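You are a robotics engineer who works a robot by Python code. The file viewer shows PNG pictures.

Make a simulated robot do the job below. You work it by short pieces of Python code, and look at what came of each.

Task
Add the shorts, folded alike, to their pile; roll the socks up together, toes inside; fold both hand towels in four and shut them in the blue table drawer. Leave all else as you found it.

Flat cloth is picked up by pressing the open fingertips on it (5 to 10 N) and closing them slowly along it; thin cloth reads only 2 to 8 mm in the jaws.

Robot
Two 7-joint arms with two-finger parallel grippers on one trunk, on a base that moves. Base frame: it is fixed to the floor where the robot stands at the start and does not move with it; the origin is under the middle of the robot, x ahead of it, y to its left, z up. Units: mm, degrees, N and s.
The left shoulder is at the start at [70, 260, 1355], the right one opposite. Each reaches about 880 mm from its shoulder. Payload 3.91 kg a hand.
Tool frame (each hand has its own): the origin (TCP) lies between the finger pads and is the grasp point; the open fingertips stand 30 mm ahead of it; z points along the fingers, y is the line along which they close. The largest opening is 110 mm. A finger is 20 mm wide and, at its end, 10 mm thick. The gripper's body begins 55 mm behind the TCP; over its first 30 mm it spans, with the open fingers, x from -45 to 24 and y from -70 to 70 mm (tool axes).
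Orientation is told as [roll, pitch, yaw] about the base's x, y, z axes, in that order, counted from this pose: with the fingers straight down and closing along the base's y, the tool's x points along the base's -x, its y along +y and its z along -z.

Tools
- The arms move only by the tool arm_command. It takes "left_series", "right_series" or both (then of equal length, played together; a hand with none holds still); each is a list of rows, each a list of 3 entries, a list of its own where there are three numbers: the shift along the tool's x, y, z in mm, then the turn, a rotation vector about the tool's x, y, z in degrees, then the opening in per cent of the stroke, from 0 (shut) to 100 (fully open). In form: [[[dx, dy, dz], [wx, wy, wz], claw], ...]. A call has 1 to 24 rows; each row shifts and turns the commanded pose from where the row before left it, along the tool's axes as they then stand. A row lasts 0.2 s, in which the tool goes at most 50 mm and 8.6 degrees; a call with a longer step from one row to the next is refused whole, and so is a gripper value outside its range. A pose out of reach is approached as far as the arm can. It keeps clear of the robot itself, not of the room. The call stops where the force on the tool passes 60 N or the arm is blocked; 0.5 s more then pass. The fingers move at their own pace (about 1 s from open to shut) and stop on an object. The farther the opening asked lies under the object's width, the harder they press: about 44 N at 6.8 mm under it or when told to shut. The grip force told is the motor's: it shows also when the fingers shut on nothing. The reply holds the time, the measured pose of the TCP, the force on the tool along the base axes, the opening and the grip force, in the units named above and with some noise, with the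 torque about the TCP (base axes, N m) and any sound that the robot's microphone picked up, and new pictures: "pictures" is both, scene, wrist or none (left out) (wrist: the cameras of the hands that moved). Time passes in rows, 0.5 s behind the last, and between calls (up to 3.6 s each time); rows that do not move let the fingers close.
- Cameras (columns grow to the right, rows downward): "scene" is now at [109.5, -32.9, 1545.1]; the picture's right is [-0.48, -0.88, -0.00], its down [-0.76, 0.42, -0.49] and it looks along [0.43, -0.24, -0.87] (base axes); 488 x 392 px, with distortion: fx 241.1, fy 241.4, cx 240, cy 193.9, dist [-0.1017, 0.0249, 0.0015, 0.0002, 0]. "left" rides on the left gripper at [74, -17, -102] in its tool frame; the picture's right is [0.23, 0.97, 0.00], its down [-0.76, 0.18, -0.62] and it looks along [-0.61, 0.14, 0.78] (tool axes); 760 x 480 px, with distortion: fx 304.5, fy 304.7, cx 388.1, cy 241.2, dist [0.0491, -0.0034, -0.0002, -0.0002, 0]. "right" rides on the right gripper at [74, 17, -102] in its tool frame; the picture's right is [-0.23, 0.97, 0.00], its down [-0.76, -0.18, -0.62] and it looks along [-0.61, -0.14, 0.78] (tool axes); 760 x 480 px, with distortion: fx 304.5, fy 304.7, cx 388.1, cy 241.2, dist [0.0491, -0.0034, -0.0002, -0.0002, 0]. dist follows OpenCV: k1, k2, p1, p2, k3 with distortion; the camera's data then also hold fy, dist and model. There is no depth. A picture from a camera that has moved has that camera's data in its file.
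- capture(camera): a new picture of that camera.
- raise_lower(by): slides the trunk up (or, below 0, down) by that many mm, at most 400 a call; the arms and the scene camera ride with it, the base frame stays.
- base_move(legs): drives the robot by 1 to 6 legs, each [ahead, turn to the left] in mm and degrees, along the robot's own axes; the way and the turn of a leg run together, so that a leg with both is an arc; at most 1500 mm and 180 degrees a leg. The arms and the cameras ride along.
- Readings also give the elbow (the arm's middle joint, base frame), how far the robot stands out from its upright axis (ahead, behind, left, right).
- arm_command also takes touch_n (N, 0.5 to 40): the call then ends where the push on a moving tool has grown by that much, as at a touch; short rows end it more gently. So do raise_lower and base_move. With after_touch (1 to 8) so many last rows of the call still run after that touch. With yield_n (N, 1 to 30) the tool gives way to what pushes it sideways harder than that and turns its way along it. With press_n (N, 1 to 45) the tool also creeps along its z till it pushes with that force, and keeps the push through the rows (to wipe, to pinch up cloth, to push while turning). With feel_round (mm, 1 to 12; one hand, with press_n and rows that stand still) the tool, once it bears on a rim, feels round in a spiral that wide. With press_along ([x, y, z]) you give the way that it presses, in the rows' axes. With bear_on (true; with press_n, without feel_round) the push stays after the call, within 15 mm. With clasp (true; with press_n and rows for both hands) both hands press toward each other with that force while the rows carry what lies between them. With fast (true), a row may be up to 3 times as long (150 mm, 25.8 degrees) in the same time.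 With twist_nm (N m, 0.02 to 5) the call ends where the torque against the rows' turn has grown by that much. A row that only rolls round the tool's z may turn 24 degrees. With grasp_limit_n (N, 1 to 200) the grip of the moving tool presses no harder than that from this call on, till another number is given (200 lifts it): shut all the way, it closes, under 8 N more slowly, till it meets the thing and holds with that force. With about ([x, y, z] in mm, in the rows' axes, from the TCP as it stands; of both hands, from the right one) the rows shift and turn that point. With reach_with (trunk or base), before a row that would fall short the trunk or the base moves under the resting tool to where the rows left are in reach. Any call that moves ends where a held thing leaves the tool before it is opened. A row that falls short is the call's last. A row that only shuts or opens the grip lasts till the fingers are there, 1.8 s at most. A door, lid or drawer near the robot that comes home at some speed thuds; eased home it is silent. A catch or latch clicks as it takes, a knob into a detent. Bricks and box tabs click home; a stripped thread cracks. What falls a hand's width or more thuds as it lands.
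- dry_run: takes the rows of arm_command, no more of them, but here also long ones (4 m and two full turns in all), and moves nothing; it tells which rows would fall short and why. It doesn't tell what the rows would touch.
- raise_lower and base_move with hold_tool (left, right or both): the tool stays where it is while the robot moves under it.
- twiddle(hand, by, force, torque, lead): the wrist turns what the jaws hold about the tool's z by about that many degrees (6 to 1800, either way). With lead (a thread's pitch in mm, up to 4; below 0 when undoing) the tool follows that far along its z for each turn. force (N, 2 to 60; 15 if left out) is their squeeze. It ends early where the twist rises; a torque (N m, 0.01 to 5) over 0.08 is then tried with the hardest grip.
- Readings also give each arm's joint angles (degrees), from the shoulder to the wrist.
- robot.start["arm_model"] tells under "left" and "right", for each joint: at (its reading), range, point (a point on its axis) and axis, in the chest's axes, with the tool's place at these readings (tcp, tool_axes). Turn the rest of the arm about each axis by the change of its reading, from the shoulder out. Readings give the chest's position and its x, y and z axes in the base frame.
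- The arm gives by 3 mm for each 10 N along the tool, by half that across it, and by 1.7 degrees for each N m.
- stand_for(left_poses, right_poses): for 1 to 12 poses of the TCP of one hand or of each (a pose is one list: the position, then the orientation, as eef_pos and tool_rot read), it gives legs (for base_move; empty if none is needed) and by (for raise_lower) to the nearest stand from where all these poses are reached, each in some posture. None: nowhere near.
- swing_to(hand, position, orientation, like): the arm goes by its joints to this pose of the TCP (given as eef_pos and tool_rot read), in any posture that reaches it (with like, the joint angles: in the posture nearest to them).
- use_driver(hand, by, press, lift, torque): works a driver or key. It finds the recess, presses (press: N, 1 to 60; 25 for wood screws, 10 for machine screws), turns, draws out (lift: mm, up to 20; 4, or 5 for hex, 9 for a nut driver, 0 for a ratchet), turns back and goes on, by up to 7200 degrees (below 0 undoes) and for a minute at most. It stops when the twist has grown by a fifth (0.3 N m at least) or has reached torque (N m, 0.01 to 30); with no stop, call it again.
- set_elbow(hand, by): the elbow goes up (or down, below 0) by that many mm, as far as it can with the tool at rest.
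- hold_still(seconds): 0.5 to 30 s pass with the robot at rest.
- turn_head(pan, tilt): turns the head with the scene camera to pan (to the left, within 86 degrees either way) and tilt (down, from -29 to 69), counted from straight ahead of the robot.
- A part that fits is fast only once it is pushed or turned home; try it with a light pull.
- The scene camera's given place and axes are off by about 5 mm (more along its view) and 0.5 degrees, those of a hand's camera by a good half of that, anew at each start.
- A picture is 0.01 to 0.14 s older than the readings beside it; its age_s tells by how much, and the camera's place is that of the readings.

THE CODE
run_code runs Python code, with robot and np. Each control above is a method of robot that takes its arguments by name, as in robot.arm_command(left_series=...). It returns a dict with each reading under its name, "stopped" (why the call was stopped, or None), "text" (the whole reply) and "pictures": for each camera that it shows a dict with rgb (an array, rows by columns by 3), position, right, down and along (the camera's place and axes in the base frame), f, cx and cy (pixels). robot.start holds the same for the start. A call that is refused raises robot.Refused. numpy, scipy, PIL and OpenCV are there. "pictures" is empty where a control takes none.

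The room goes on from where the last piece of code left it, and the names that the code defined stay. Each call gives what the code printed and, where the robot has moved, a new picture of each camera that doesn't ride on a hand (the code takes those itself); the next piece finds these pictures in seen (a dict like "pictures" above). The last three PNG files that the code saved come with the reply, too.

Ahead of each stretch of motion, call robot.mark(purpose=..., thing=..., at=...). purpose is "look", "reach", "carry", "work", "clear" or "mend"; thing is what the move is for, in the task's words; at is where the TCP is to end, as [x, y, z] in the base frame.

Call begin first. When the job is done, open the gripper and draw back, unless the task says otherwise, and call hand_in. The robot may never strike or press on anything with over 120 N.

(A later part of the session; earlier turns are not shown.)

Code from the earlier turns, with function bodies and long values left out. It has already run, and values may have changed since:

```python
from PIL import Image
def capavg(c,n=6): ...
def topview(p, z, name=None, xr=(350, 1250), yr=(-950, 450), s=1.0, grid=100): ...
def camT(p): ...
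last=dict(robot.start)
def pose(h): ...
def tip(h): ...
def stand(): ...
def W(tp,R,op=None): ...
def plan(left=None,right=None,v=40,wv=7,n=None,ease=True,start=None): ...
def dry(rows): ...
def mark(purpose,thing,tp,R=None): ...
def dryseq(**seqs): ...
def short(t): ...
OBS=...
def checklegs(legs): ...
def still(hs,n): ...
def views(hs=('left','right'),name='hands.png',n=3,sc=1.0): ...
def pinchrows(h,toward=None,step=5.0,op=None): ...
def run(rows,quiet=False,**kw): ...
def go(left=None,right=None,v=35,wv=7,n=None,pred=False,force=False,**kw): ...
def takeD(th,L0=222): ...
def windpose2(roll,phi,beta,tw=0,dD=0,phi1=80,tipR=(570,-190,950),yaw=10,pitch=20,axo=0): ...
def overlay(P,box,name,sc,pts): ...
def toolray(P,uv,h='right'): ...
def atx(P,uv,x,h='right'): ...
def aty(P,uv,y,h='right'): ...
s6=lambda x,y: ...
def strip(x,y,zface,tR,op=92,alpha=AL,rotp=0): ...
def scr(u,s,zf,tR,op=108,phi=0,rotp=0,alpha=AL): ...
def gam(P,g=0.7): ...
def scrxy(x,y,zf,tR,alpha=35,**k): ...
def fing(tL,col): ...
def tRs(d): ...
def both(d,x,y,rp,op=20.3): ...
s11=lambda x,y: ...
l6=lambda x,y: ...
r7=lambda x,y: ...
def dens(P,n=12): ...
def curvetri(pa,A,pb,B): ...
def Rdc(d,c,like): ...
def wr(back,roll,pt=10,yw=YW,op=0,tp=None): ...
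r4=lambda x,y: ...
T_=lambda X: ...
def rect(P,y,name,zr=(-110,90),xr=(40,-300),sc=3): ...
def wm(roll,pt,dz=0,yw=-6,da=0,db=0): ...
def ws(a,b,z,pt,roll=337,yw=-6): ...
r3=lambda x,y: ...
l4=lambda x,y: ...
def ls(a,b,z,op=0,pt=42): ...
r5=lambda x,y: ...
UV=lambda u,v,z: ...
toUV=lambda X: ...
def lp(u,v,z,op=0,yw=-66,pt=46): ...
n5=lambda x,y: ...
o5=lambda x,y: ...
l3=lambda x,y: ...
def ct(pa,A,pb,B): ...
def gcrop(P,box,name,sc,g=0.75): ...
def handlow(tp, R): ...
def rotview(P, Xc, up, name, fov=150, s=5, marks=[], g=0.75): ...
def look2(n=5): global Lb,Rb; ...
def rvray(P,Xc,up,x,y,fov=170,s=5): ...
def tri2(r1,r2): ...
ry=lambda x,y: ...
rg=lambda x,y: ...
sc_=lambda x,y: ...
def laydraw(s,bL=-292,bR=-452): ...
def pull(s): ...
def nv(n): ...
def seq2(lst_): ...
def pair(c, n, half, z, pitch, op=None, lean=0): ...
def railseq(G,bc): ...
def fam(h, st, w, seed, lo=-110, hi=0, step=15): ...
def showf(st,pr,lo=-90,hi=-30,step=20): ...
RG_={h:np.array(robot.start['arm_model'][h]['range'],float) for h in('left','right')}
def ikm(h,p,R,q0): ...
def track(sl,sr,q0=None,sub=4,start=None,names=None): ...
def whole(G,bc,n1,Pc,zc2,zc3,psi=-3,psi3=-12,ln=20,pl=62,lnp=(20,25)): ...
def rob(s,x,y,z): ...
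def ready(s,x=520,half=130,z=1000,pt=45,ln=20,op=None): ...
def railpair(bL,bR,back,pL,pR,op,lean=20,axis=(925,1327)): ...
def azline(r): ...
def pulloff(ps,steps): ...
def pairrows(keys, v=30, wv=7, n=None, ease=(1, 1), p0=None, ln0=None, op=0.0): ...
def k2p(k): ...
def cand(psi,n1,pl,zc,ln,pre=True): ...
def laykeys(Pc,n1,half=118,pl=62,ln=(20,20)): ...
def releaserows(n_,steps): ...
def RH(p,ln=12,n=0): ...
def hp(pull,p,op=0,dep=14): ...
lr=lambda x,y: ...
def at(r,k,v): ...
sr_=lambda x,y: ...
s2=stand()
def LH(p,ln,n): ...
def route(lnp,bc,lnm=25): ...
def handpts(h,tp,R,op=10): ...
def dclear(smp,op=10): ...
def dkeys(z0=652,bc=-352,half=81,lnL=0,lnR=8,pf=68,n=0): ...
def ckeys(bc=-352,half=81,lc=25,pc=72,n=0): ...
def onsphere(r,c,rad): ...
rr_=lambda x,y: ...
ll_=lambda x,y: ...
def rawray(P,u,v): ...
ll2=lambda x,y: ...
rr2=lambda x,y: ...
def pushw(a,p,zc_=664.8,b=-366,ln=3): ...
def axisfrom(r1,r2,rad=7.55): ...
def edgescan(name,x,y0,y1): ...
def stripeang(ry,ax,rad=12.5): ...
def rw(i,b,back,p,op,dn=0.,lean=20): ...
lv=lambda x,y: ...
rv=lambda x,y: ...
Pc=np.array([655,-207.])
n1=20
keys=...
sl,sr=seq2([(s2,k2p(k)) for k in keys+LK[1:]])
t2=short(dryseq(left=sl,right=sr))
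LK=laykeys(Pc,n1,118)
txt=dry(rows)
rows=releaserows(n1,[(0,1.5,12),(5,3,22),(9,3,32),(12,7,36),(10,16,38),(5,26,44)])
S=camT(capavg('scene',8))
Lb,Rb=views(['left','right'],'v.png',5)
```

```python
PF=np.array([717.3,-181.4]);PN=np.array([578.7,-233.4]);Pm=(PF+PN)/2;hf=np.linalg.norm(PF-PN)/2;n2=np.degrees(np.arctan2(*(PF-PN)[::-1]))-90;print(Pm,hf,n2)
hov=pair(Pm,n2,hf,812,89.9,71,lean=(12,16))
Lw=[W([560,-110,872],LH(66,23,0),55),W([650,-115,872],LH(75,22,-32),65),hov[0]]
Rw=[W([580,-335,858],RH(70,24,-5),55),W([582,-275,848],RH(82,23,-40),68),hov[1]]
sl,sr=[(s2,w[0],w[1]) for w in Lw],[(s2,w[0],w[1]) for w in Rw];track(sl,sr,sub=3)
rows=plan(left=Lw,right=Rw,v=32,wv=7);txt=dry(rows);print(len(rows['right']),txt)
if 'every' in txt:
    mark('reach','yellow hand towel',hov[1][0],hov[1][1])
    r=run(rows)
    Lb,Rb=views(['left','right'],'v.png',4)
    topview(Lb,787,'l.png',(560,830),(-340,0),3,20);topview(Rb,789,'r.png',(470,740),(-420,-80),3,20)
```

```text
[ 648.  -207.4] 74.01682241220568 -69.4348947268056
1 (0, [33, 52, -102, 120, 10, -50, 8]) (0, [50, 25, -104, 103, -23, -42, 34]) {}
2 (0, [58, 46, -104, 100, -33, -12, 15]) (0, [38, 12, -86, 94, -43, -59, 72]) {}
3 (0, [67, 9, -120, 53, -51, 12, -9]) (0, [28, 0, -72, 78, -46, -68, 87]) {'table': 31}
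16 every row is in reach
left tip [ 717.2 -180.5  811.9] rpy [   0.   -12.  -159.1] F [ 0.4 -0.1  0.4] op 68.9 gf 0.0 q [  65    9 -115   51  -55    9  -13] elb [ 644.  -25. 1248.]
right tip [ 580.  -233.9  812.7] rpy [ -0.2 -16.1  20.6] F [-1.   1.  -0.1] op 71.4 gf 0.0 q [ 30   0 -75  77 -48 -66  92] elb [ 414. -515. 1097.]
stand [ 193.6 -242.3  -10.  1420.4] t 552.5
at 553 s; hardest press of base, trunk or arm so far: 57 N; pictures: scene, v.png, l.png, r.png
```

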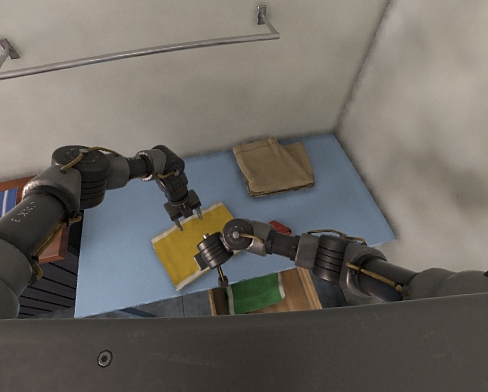

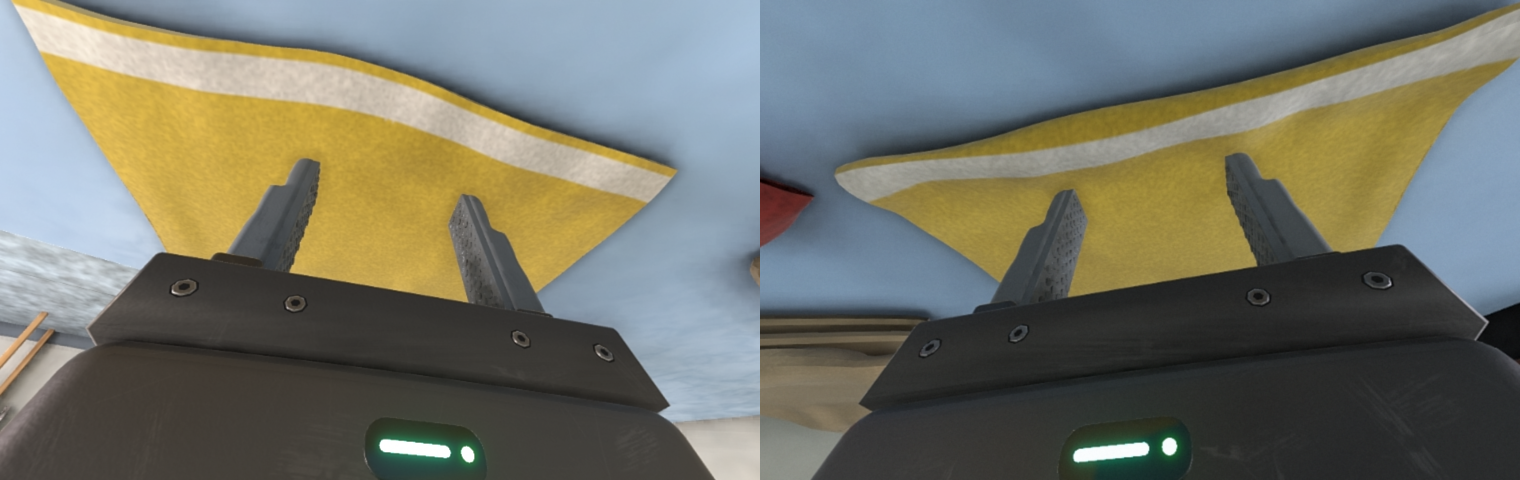

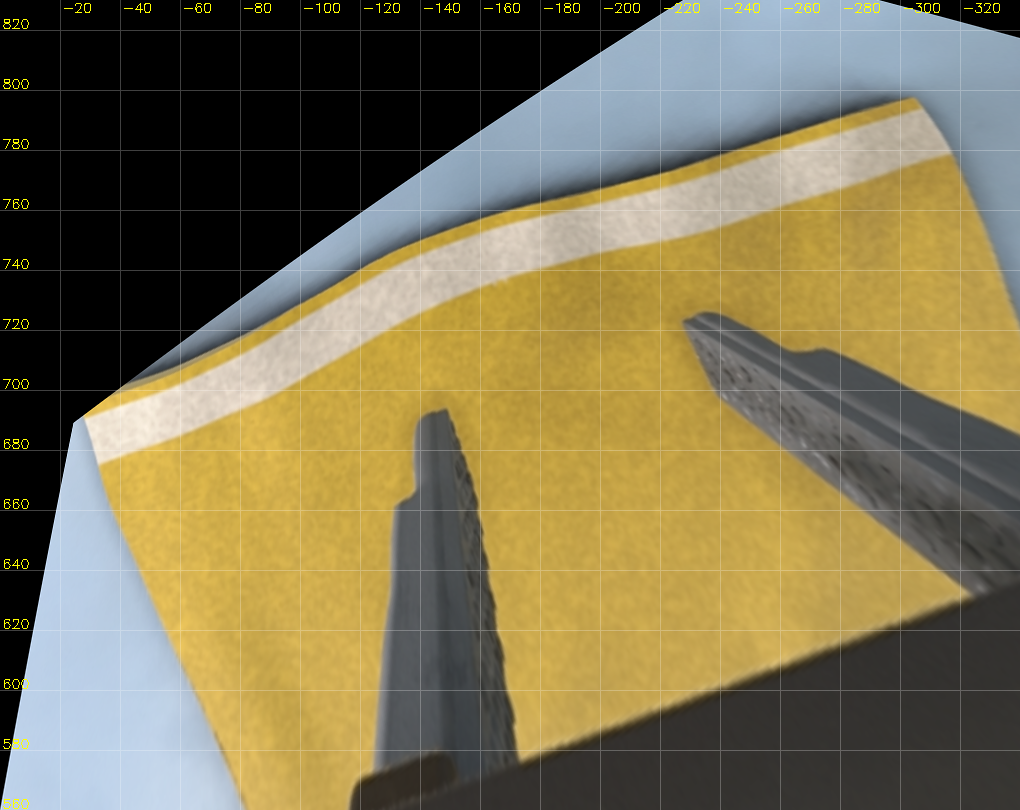

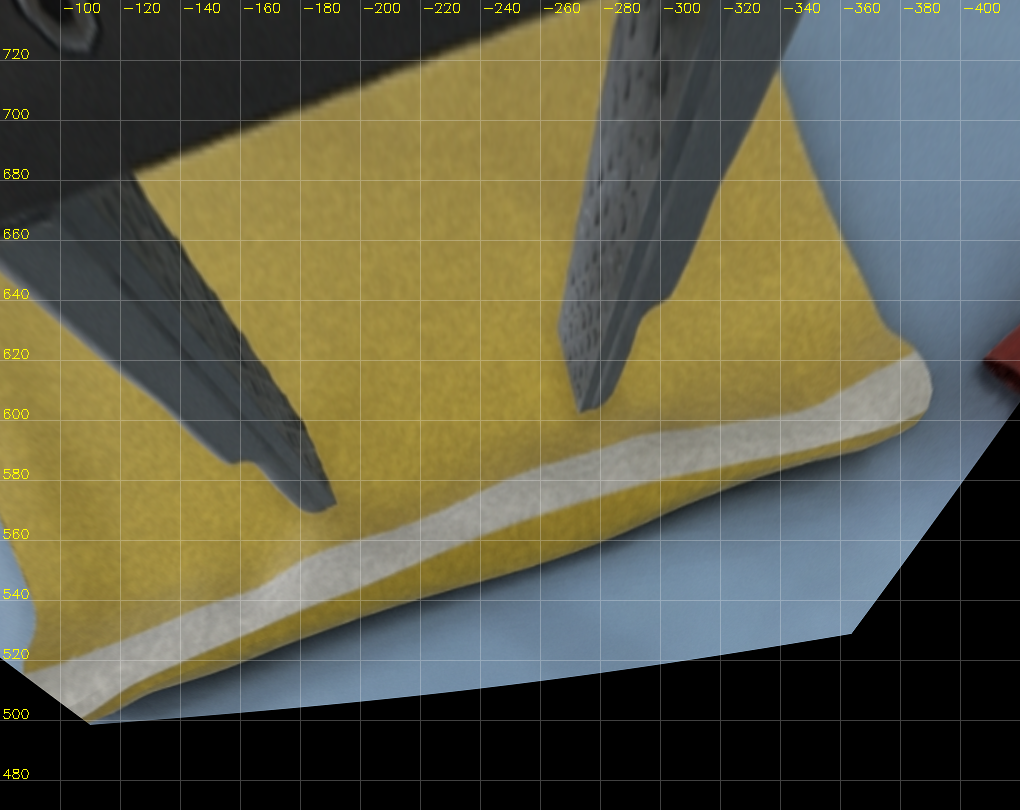

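```python
import inspect
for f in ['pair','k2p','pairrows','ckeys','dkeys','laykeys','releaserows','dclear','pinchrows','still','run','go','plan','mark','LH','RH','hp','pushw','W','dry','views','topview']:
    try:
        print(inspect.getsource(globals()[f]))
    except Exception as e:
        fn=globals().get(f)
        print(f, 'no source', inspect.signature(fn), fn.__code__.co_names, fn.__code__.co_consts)
print(Pm,hf,n2)
print(tip('left'),tip('right'))
```

```text
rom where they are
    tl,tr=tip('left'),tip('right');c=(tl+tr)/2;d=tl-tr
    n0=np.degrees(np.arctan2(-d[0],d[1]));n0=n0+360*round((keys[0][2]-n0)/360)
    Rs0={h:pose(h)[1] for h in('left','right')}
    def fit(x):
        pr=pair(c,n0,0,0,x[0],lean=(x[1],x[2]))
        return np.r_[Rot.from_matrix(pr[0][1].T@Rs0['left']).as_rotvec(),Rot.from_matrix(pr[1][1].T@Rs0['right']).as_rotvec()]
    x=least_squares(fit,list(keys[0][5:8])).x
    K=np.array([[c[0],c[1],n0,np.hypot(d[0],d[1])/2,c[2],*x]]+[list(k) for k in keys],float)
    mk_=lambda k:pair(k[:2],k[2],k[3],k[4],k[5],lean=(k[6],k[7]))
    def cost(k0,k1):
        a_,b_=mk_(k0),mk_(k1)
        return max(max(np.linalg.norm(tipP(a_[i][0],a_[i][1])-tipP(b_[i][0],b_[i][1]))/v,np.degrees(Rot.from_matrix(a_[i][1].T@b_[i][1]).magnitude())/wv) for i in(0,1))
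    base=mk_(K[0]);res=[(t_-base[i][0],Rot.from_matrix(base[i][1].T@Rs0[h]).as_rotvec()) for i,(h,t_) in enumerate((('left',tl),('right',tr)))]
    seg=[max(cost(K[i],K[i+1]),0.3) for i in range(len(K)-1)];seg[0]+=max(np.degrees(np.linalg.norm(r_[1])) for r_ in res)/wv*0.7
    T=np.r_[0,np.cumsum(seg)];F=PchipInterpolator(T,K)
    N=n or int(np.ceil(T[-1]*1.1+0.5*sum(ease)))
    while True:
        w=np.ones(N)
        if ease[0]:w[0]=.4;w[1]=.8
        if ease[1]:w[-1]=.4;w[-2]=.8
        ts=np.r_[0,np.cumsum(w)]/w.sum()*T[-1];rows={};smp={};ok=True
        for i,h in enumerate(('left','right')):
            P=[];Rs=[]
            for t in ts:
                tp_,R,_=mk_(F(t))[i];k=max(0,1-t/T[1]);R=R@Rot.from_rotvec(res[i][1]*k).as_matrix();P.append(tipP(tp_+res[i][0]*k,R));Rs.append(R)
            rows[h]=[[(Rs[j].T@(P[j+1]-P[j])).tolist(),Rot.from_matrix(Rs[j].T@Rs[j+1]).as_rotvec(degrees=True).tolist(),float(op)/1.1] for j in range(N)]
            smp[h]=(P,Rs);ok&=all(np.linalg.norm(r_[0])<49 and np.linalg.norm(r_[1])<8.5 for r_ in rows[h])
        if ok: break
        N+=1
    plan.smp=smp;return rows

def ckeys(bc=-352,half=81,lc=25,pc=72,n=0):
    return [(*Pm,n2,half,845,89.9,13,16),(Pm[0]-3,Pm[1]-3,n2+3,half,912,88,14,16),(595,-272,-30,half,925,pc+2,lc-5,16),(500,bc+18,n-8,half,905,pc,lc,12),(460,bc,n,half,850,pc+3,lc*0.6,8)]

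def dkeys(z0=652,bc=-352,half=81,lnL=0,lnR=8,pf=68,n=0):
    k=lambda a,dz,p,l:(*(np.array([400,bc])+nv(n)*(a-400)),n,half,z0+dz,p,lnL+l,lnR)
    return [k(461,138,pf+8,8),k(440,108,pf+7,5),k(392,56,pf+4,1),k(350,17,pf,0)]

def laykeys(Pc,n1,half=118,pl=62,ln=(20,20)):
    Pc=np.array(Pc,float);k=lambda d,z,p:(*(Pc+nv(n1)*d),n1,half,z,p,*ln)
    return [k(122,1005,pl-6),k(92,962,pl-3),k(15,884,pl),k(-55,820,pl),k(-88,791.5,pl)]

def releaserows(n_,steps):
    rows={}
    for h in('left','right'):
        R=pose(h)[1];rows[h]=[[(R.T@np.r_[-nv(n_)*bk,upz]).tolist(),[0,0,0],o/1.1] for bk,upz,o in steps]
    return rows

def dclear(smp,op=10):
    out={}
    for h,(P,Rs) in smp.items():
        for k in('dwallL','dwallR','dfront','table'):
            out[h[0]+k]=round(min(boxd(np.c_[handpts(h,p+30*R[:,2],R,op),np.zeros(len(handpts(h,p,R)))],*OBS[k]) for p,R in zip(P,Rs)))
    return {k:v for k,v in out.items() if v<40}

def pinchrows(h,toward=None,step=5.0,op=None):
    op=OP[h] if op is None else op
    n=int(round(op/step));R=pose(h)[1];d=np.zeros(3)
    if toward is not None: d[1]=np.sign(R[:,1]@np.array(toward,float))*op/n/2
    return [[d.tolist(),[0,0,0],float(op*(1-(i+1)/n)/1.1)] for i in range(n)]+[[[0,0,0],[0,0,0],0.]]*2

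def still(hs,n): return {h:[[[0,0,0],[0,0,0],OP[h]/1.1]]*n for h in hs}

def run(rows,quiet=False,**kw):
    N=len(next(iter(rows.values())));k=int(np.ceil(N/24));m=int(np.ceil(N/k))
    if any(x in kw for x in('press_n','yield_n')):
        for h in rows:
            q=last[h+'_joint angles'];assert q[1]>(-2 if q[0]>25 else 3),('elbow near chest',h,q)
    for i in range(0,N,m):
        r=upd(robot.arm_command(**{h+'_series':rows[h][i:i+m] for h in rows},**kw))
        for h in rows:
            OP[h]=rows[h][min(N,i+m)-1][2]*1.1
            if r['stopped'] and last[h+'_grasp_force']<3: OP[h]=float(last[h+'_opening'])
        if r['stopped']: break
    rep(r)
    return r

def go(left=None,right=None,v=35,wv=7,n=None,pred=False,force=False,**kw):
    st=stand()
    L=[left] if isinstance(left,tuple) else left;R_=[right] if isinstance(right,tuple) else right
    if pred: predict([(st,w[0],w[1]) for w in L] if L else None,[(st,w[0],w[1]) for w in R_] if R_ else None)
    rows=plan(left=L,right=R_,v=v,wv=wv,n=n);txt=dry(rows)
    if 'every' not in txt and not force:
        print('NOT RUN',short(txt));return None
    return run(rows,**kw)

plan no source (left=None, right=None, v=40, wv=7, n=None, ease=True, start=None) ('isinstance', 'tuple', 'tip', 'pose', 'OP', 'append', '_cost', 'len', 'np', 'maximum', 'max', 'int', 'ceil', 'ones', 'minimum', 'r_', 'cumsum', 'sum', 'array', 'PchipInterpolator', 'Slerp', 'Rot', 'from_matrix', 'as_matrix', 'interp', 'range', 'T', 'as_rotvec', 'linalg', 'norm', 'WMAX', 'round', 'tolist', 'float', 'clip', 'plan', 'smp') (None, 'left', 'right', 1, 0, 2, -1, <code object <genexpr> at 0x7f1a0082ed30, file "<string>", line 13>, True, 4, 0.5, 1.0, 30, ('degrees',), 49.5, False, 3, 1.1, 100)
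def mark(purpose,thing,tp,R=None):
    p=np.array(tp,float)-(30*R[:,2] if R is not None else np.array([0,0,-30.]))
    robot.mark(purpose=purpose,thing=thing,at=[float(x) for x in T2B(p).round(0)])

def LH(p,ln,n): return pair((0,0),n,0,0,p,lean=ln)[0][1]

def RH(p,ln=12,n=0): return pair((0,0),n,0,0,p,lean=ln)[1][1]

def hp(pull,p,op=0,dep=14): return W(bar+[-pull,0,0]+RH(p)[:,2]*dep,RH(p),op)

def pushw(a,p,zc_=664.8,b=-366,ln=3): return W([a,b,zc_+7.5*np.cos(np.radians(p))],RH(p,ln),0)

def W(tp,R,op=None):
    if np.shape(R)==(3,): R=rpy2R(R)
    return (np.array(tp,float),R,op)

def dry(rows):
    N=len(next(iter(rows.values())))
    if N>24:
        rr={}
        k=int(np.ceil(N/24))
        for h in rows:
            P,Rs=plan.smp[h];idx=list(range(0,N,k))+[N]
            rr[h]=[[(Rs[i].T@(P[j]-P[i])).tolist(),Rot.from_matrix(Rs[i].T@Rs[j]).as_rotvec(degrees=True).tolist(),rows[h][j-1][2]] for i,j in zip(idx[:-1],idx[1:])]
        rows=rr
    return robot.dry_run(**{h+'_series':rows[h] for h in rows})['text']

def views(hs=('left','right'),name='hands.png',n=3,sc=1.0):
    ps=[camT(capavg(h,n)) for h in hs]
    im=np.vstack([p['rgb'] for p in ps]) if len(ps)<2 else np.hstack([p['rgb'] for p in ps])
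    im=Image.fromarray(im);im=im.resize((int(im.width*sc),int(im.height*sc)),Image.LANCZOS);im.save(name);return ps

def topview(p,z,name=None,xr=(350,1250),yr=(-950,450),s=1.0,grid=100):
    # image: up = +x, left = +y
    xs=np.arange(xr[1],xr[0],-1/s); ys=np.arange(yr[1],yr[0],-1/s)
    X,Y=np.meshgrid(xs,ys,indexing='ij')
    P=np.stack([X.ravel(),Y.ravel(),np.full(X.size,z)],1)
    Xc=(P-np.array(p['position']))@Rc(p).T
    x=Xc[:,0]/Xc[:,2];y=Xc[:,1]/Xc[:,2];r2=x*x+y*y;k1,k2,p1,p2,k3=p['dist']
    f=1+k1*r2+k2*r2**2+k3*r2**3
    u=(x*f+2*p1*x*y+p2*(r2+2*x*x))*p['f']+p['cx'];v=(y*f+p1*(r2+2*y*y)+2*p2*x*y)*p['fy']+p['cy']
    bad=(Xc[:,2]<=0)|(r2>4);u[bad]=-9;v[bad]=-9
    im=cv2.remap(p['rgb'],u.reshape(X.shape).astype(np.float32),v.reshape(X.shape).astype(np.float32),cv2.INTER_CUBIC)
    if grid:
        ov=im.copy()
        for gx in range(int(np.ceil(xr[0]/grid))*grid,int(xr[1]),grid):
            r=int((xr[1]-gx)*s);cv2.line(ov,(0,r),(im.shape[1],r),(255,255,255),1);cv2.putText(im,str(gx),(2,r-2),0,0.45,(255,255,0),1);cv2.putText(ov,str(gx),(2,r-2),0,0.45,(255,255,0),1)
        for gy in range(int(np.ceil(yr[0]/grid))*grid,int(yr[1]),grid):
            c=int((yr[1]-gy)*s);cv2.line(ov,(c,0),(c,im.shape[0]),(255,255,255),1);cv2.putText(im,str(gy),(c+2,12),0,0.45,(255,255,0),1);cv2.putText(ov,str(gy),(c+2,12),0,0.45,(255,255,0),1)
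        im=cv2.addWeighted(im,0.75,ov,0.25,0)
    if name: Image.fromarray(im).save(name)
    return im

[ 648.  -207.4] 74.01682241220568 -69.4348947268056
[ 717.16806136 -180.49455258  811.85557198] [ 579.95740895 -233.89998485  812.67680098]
at 553 s; hardest press of base, trunk or arm so far: 57 N; pictures: none, as the robot has not moved
```

```python
S=camT(capavg('scene',4))
Image.fromarray(S['rgb']).resize((976,784),Image.LANCZOS).save('s.png')
topview(S,781,'t.png',(150,1000),(-650,100),1.1,50)
Lb,Rb=views(('left','right'),'v.png',3)
print(last['left_joint angles'],last['right_joint angles'],stand())
print(OBS)
```

```text
[64.8, 9.4, -114.9, 51.2, -55.0, 8.8, -12.7] [30.0, -0.2, -74.6, 76.9, -47.7, -66.2, 91.8] (np.float64(193.60646030286108), np.float64(-242.28039237420077), -10.0, 1420.4)
{'cab': ([-2000, -1000, 0], [-100, -365, 2200]), 'towel': ([908, -490, 1100], [960, 160, 1350]), 'counter': ([600, 280, 0], [1100, 2000, 930]), 'wallR': ([-500, -2000, 0], [2000, -920, 2500]), 'wall': ([1070, -2000, 0], [2000, 2000, 2500]), 'table': ([480, -915, 750], [1065, 243, 779]), 'dwallL': ([224, -213, 640], [482, -196, 749]), 'dwallR': ([224, -566, 640], [482, -549, 749]), 'dfront': ([206, -580, 640], [226, -172, 752])}
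at 553 s; hardest press of base, trunk or arm so far: 57 N; pictures: s.png, t.png, v.png
```

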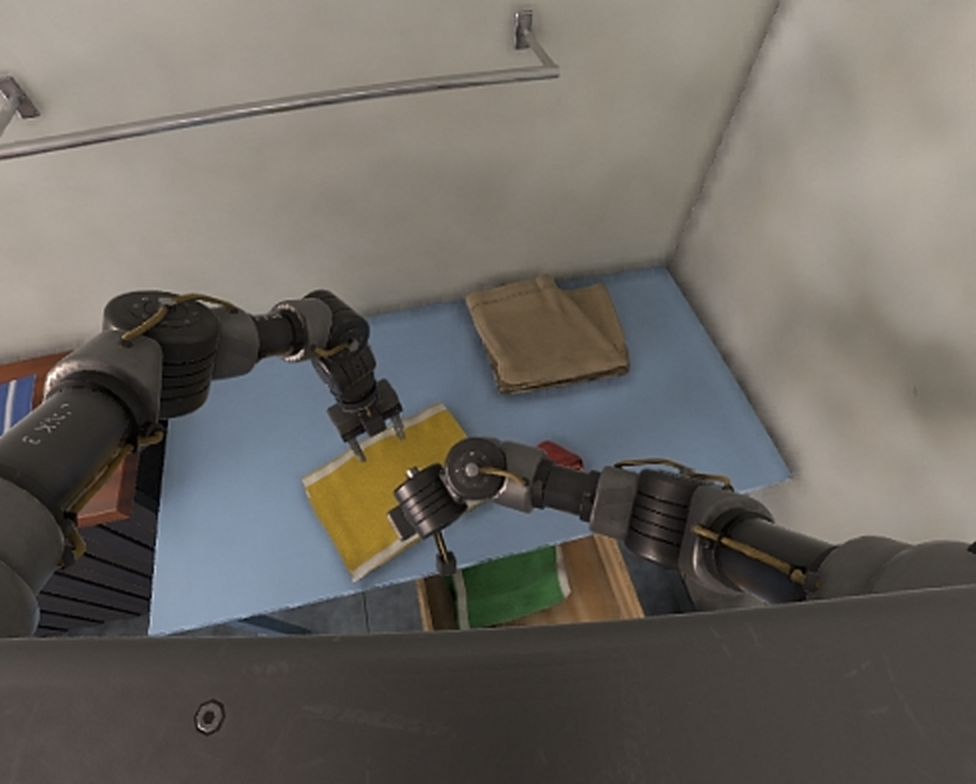

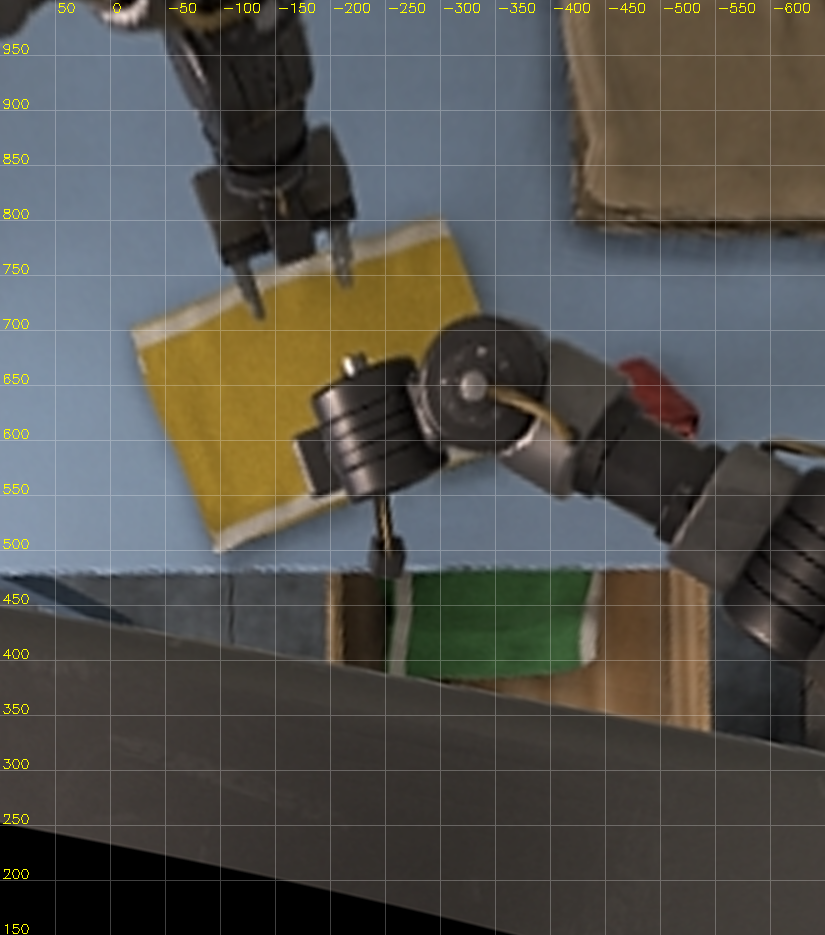

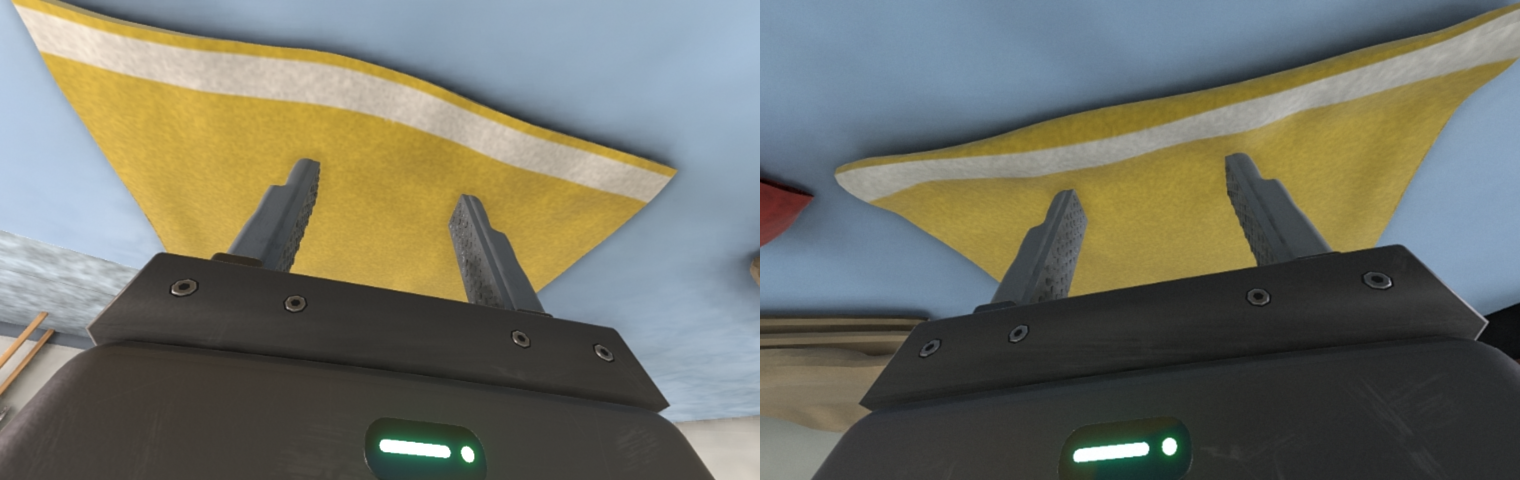

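```python
both=('left','right')
pw=pair(Pm,n2,hf,793,89.9,71,lean=(13,16))
mark('reach','yellow hand towel',pw[0][0]*[1,1,0]+[0,0,783],pw[0][1])
r=go(left=[pw[0]],right=[pw[1]],n=4)
if r is not None and not r['stopped']:
    r=run({h:still([h],5)[h]+pinchrows(h) for h in both},press_n=8,press_along=[0.25,0,0.968],grasp_limit_n=22)
    print(tip('left'),tip('right'))
    Lb,Rb=views(both,'v.png',3)
```

```text
left tip [ 717.7 -181.2  793.2] rpy [   0.2  -12.7 -159.6] F [0.1 0.1 0.7] op 68.9 gf 0.1 q [  63    7 -117   44  -54   13  -16] elb [ 634.  -42. 1234.]
right tip [ 578.2 -233.1  792.8] rpy [ -0.1 -15.8  20.6] F [-0.9  0.8  0.5] op 70.3 gf 0.1 q [ 31   0 -78  73 -42 -63  89] elb [ 416. -514. 1098.]
stand [ 193.6 -242.3  -10.  1420.4] t 554.5
   left_mean force : [-0.4, -0.35, 7.47]
   right_mean force : [-0.8, 1.2, 7.6]
left tip [ 718.5 -181.8  788.3] rpy [   0.3  -12.9 -159.7] F [ 0.3 -0.2  7.6] op 9.4 gf 22.6 q [  62    5 -118   40  -53   14  -17] elb [ 631.  -50. 1229.]
right tip [ 579.2 -232.1  788.6] rpy [ -0.  -16.1  20.5] F [-0.3  1.5  8.5] op 9.4 gf 21.5 q [ 31  -1 -79  72 -40 -62  88] elb [ 415. -512. 1098.]
stand [ 193.6 -242.3  -10.  1420.5] t 566.5
[ 718.50806776 -181.84600346  788.25756503] [ 579.20654259 -232.07117707  788.57662538]
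at 567 s; hardest press of base, trunk or arm so far: 57 N; pictures: scene, v.png
```

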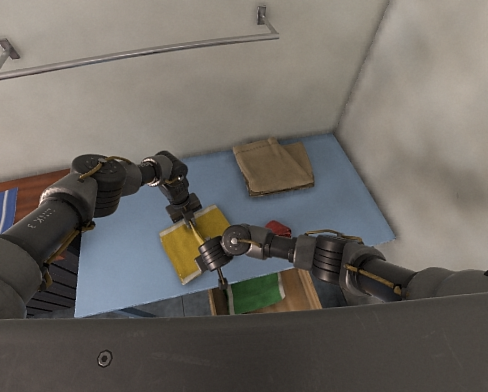

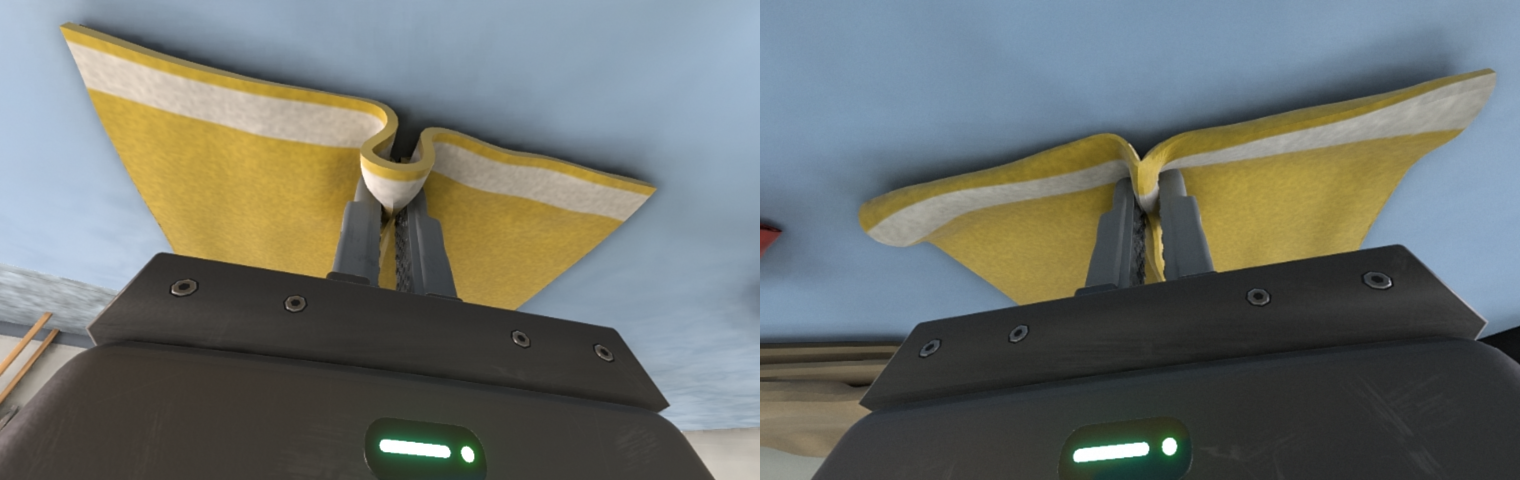

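```python
hh=74.2;bc=-375
K1=[(*Pm,n2,hh,845,89.9,13,16),(Pm[0]-3,Pm[1]-3,n2+3,hh,915,88,14,16),(590,-275,-32,hh,932,78,17,16),(490,bc+22,-9,hh,930,76,22,12),(420,bc+3,-2,hh,912,74,20,10),(403,bc,-1,hh,868,72,16,9),(403,bc,-1,hh,830,66,14,8)]
rows=pairrows(K1,v=35)
print(len(rows['left']),short(dry(rows)),dclear(plan.smp))
```

```text
21 left : row 21 (row 21: the arm would meet the robot's body; short by 12.0 mm and 2.0 degrees; another posture of the arm reaches the last pose; ) {'ltable': 7, 'rtable': 7}
at 567 s; hardest press of base, trunk or arm so far: 57 N; pictures: scene
```

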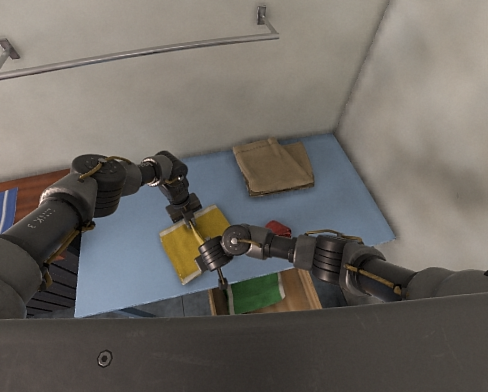

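```python
def mkK(bc,l1,l2,l3,n=-1,hh=74.2,ad=405):
    K1=[(*Pm,n2,hh,845,89.9,13,16),(Pm[0]-3,Pm[1]-3,n2+3,hh,915,88,14,16),(590,-272,-32,hh,932,78,17,16),(490,bc+20,n-8,hh,930,76,22,12),(ad+17,bc+3,n-1,hh,912,76,l1,10),(ad,bc,n,hh,868,74,l1-3,9),(ad+3,bc,n,hh,828,66,l2,8)]
    K2=[(425,bc,n,hh,790,50,l2,8),(425,bc,n,hh,772,46,l2,8),(398,bc,n,hh,758,48,l2,8),(368,bc,n,hh,736,56,l3,7),(325,bc,n,hh,712,72,l3,6),(285,bc,n,hh,692,82,4,5),(268,bc,n,hh,684,85,3,4)]
    return K1,K2
def drykeys(K):
    pr=[k2p(k) for k in K];s=stand()
    return short(dryseq(left=[(s,p[0][0],p[0][1]) for p in pr],right=[(s,p[1][0],p[1][1]) for p in pr]))
for bc in(-340,-355,-365):
  for l in((20,14,8),(20,20,12),(14,8,5)):
    K1,K2=mkK(bc,*l)
    print(bc,l,drykeys(K1+K2)[:330])
```

```text
-340 (20, 14, 8) left : row 7, 8, 9, 10, 11, 12 (row 7: the arm would meet the robot's body; short by 10.0 mm and 2.0 degrees; another posture of the arm reaches the last pose; )
-340 (20, 20, 12) left : row 9, 10, 11, 12, 13 (row 9: joint 3 at its end ; short by 20.0 mm and 4.0 degrees; another posture of the arm reaches the last pose; )
-340 (14, 8, 5) left : row 7, 8, 9, 10, 11, 12 (row 7: the arm would meet the robot's body; short by 35.0 mm and 7.0 degrees; another posture of the arm reaches the last pose; )
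-355 (20, 14, 8) left : row 8, 9, 10, 11, 12 (row 8: the arm would meet the robot's body; short by 46.0 mm and 16.0 degrees; another posture of the arm reaches the last pose; )
-355 (20, 20, 12) left : row 9, 10, 11, 12 (row 9: joint 3 at its end ; short by 21.0 mm and 4.0 degrees; another posture of the arm reaches the last pose; )
-355 (14, 8, 5) left : row 7, 8, 9, 10, 11, 12 (row 7: the arm would meet the robot's body; short by 37.0 mm and 8.0 degrees; another posture of the arm reaches the last pose; )
-365 (20, 14, 8) left : row 8, 9, 10, 11, 12 (row 8: the arm would meet the robot's body; short by 42.0 mm and 15.0 degrees; another posture of the arm reaches the last pose; )
-365 (20, 20, 12) left : row 9, 10, 11, 12 (row 9: joint 3 at its end ; short by 21.0 mm and 4.0 degrees; another posture of the arm reaches the last pose; )
-365 (14, 8, 5) left : row 7, 8, 9, 10, 11, 12 (row 7: the arm would meet the robot's body; short by 34.0 mm and 7.0 degrees; another posture of the arm reaches the last pose; )
at 567 s; hardest press of base, trunk or arm so far: 57 N; pictures: scene
```

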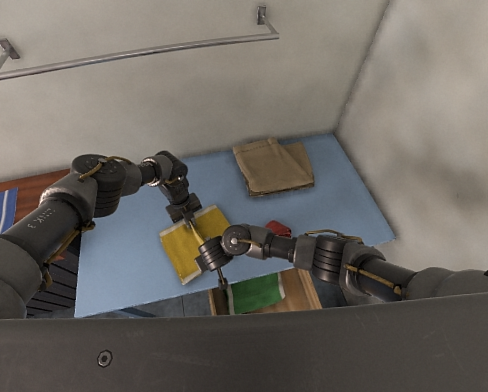

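```python
print([j['range'] for j in robot.start['arm_model']['left']['joints']] if 'joints' in robot.start['arm_model']['left'] else robot.start['arm_model']['left'].keys())
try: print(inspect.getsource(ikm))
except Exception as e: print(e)
K1,K2=mkK(-355,20,20,12)
s=stand()
sl,sr=seq2([(s,k2p(k)) for k in K1+K2])
o=track(sl,sr)
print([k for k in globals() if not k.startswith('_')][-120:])
```

```text
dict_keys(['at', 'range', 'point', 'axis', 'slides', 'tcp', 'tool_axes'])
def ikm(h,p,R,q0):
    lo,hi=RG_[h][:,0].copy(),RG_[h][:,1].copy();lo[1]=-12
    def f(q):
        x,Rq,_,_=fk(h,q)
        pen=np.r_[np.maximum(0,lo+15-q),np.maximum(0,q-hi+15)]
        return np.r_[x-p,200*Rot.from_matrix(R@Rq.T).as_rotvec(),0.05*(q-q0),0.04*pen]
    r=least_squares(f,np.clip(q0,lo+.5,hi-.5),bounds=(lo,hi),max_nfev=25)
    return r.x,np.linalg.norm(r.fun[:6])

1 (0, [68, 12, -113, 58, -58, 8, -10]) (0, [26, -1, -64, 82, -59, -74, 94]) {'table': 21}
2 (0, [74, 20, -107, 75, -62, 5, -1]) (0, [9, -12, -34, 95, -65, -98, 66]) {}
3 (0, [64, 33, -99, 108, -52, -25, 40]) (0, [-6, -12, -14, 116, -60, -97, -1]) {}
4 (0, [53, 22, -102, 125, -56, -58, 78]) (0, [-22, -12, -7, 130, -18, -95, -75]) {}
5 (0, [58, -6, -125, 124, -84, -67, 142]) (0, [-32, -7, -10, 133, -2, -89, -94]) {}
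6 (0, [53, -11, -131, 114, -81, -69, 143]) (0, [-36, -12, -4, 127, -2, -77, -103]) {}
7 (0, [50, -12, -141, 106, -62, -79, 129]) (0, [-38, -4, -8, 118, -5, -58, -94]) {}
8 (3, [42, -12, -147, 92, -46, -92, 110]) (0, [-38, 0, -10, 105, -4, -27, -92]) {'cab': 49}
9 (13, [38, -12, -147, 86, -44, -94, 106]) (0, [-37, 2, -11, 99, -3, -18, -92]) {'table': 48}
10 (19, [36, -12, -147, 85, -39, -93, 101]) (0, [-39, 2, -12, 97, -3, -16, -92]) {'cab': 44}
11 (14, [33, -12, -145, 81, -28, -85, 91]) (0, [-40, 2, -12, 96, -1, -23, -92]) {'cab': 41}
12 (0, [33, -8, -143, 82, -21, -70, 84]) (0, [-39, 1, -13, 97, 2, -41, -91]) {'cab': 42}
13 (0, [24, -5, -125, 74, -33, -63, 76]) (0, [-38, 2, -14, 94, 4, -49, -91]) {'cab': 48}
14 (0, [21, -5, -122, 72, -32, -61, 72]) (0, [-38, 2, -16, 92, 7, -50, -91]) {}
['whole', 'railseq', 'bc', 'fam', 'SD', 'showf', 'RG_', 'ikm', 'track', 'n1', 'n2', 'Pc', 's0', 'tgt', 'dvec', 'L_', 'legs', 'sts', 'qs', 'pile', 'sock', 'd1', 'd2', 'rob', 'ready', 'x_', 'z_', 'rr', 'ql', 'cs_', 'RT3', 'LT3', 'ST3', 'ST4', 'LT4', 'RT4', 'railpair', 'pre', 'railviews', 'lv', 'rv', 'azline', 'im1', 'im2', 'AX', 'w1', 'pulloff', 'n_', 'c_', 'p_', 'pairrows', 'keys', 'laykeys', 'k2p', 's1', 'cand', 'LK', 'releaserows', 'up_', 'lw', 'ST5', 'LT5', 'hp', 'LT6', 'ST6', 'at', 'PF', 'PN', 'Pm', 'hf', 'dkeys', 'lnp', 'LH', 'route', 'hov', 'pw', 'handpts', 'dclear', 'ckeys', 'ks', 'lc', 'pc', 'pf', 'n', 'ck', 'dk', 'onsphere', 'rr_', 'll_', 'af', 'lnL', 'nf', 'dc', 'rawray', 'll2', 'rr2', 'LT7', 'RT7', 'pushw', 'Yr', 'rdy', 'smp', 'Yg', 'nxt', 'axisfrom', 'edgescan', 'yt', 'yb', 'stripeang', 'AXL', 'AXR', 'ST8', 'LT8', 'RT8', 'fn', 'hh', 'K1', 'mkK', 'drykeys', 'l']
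at 567 s; hardest press of base, trunk or arm so far: 57 N; pictures: none, as the robot has not moved
```

```python
for nm in('ks','ck','dk','keys'):
    print(nm,np.round(np.array(globals()[nm],float),0).tolist() if nm in globals() else None)
print(RG_['left'].tolist())
print({k:v for k,v in last.items() if 'out' in k or 'chest' in k})
```

```text
ks [[305.0, -354.0, -1.0, 80.0, 686.0, 84.0, 3.0, 4.0], [272.0, -354.0, -1.0, 80.0, 688.0, 85.0, 3.0, 4.0], [267.0, -354.0, -1.0, 80.0, 684.0, 85.0, 3.0, 4.0]]
ck [[651.0, -201.0, -69.0, 81.0, 845.0, 90.0, 13.0, 16.0], [648.0, -204.0, -66.0, 81.0, 912.0, 88.0, 14.0, 16.0], [595.0, -272.0, -30.0, 81.0, 925.0, 78.0, 17.0, 16.0], [500.0, -334.0, -9.0, 81.0, 905.0, 76.0, 22.0, 12.0], [460.0, -352.0, -1.0, 81.0, 850.0, 79.0, 13.0, 8.0]]
dk [[461.0, -353.0, -1.0, 82.0, 790.0, 78.0, 8.0, 8.0], [440.0, -353.0, -1.0, 82.0, 760.0, 77.0, 5.0, 8.0], [392.0, -352.0, -1.0, 82.0, 708.0, 74.0, 1.0, 8.0], [350.0, -351.0, -1.0, 82.0, 669.0, 70.0, 0.0, 8.0]]
keys [[888.0, -341.0, 0.0, 109.0, 1378.0, 24.0, 20.0, 20.0], [838.0, -338.0, -2.0, 111.0, 1448.0, 14.0, 20.0, 20.0], [768.0, -330.0, -5.0, 113.0, 1508.0, 8.0, 20.0, 20.0], [745.0, -315.0, -7.0, 114.0, 1400.0, 20.0, 20.0, 20.0], [760.0, -300.0, -6.0, 114.0, 1240.0, 32.0, 20.0, 20.0], [782.0, -300.0, 0.0, 115.0, 1095.0, 46.0, 20.0, 20.0], [770.0, -165.0, 20.0, 116.0, 1005.0, 56.0, 20.0, 20.0]]
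[[-66.0, 170.0], [-23.0, 147.0], [-147.0, 147.0], [2.0, 144.0], [-84.0, 84.0], [-115.0, 115.0], [-172.0, 172.0]]
(legs)
{'stands out': [610.0, 280.0, 350.0, 320.0], 'chest position': [228.5, -208.6, 1420.5], 'chest axes': [[1.0, -0.0082, 0.0011], [0.0082, 1.0, 0.0002], [-0.0011, -0.0001, 1.0]], "left joints allow a turn about the tool's z of": [180.0, -350.0], "right joints allow a turn about the tool's z of": [130.0, -330.0], 'right hand out of reach, approached as far as the arm can': 'row 1', 'left hand out of reach, approached as far as the arm can': 'row 1'}
at 567 s; hardest press of base, trunk or arm so far: 57 N; pictures: none, as the robot has not moved
```

```python
def mkK(bc,lA,lB,lC,nA=-1,pm=46,hh=74.2,ad=405):
    K1=[(*Pm,n2,hh,845,89.9,13,16),(Pm[0]-3,Pm[1]-3,n2+3,hh,915,88,14,16),(590,-272,-32,hh,932,78,17,16),(490,bc+20,-12,hh,930,76,22,12),(ad+17,bc+3,nA-2,hh,912,76,22,10),(ad,bc,nA,hh,868,74,22,9),(ad+3,bc,nA,hh,828,66,(22+lA)/2,8)]
    K2=[(425,bc,nA,hh,790,pm+4,lA,8),(428,bc,nA,hh,772,pm,lA,8),(400,bc,nA,hh,759,pm+2,lA,8),(368,bc,nA*.7,hh,736,pm+10,lB,7),(325,bc,nA*.4,hh,712,72,lC,6),(285,bc,-1,hh,692,82,5,5),(268,bc,-1,hh,684,85,3,4)]
    return K1,K2
for bc in(-360,-375):
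  for l in((26,18,10,-1,46),(28,20,12,-4,46),(24,18,10,-4,50),(20,16,10,-6,52),(30,22,12,-1,46)):
    K1,K2=mkK(bc,*l)
    rows=pairrows(K1+K2,v=35)
    print(bc,l,drykeys(K1+K2)[:200],dclear({h:(plan.smp[h][0][18:],plan.smp[h][1][18:]) for h in both}))
checklegs([[-60,0]]);checklegs([[-100,0]])
```

```text
-360 (26, 18, 10, -1, 46) left : row 7, 8, 9, 10, 11, 12 (row 7: joint 3 at its end ; short by 14.0 mm and 3.0 degrees; another posture of the arm reaches the last pose; ) {'ldwallL': 24, 'ldfront': 11, 'rdfront': 10}
-360 (28, 20, 12, -4, 46) left : row 7 (row 7: joint 3 at its end ; short by 18.0 mm and 4.0 degrees; another posture of the arm reaches the last pose; ) {'ldwallL': 19, 'ldfront': 11, 'ltable': 33, 'rdfront': 10}
-360 (24, 18, 10, -4, 50) left : row 7 (row 7: joint 3 at its end ; short by 16.0 mm and 3.0 degrees; another posture of the arm reaches the last pose; ) {'ldwallL': 29, 'ldfront': 11, 'ltable': 33, 'rdfront': 10}
-360 (20, 16, 10, -6, 52) every row is in reach {'ldwallL': 34, 'ldfront': 11, 'ltable': 33, 'rdfront': 10}
-360 (30, 22, 12, -1, 46) left : row 7 (row 7: joint 3 at its end ; short by 22.0 mm and 5.0 degrees; another posture of the arm reaches the last pose; ) {'ldwallL': 19, 'ldfront': 11, 'ltable': 37, 'rdfront': 10}
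-375 (26, 18, 10, -1, 46) left : row 7, 8, 9, 10, 11, 12 (row 7: joint 3 at its end ; short by 6.0 mm and 1.0 degrees; another posture of the arm reaches the last pose; ) {'ldwallL': 35, 'ldfront': 11, 'rdfront': 10}
-375 (28, 20, 12, -4, 46) every row is in reach {'ldwallL': 29, 'ldfront': 11, 'ltable': 32, 'rdfront': 10}
-375 (24, 18, 10, -4, 50) left : row 7 (row 7: joint 3 at its end ; short by 7.0 mm and 1.0 degrees; another posture of the arm reaches the last pose; ) {'ldwallL': 39, 'ldfront': 11, 'ltable': 32, 'rdfront': 10}
-375 (20, 16, 10, -6, 52) every row is in reach {'ldfront': 11, 'ltable': 34, 'rdfront': 10}
-375 (30, 22, 12, -1, 46) left : row 7 (row 7: joint 3 at its end ; short by 16.0 mm and 3.0 degrees; another posture of the arm reaches the last pose; ) {'ldwallL': 30, 'ldfront': 11, 'ltable': 36, 'rdfront': 10}
[ 134.5 -231.9  -10.  1420.5] {'cab': 198, 'towel': 94, 'counter': 367, 'wallR': 349, 'wall': 237, 'table': 7, 'dwallL': 50, 'dwallR': 282, 'dfront': 218, 'b_cab': -12, 'b_bin': 56, 'b_leg': 254}
[  95.1 -224.9  -10.  1420.5] {'cab': 159, 'towel': 94, 'counter': 360, 'wallR': 349, 'wall': 237, 'table': 7, 'dwallL': 37, 'dwallR': 282, 'dfront': 188, 'b_cab': -42, 'b_bin': 56, 'b_leg': 254}
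at 567 s; hardest press of base, trunk or arm so far: 57 N; pictures: scene
```

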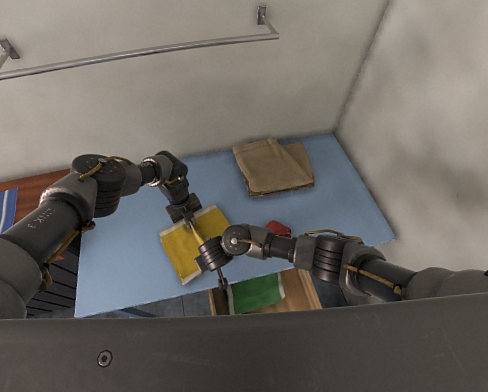

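```python
bc=-372
K1,K2=mkK(bc,21,16,10,-6,51)
K1[-1]=(407,bc,-6,74.2,835,68,20,8)
print(drykeys(K1+K2))
rows=pairrows(K1,v=35);txt=dry(rows);print(len(rows['left']),short(txt))
if 'every' in txt:
    e=k2p(K1[-1])[0];mark('carry','yellow hand towel',e[0],e[1])
    r=run(rows)
    Lb,Rb=views(both,'v.png',3)
    S=camT(capavg('scene',3));Image.fromarray(S['rgb'][180:340,130:370]).resize((960,640),Image.LANCZOS).save('s.png')
```

```text
left : row 8 (row 8: joint 3 at its end ; short by 36.0 mm and 10.0 degrees; another posture of the arm reaches the last pose; )
21 every row is in reach
left tip [ 414.  -298.9  832.2] rpy [  22.8  -18.4 -103.8] F [-0.1 -1.5  0. ] op 8.0 gf 28.9 q [  51    0 -138  109  -15  -75   72] elb [ 579.  -69. 1165.]
right tip [ 399.2 -447.1  831.5] rpy [-21.7  -7.4  87. ] F [-1.1  2.7 -0.2] op 7.7 gf 27.7 q [  36   36 -130  119   43  -69  -14] elb [ 350. -740. 1148.]
stand [ 193.6 -242.3  -10.  1420.3] t 573.2
at 575 s; hardest press of base, trunk or arm so far: 57 N; pictures: scene, v.png, s.png
```

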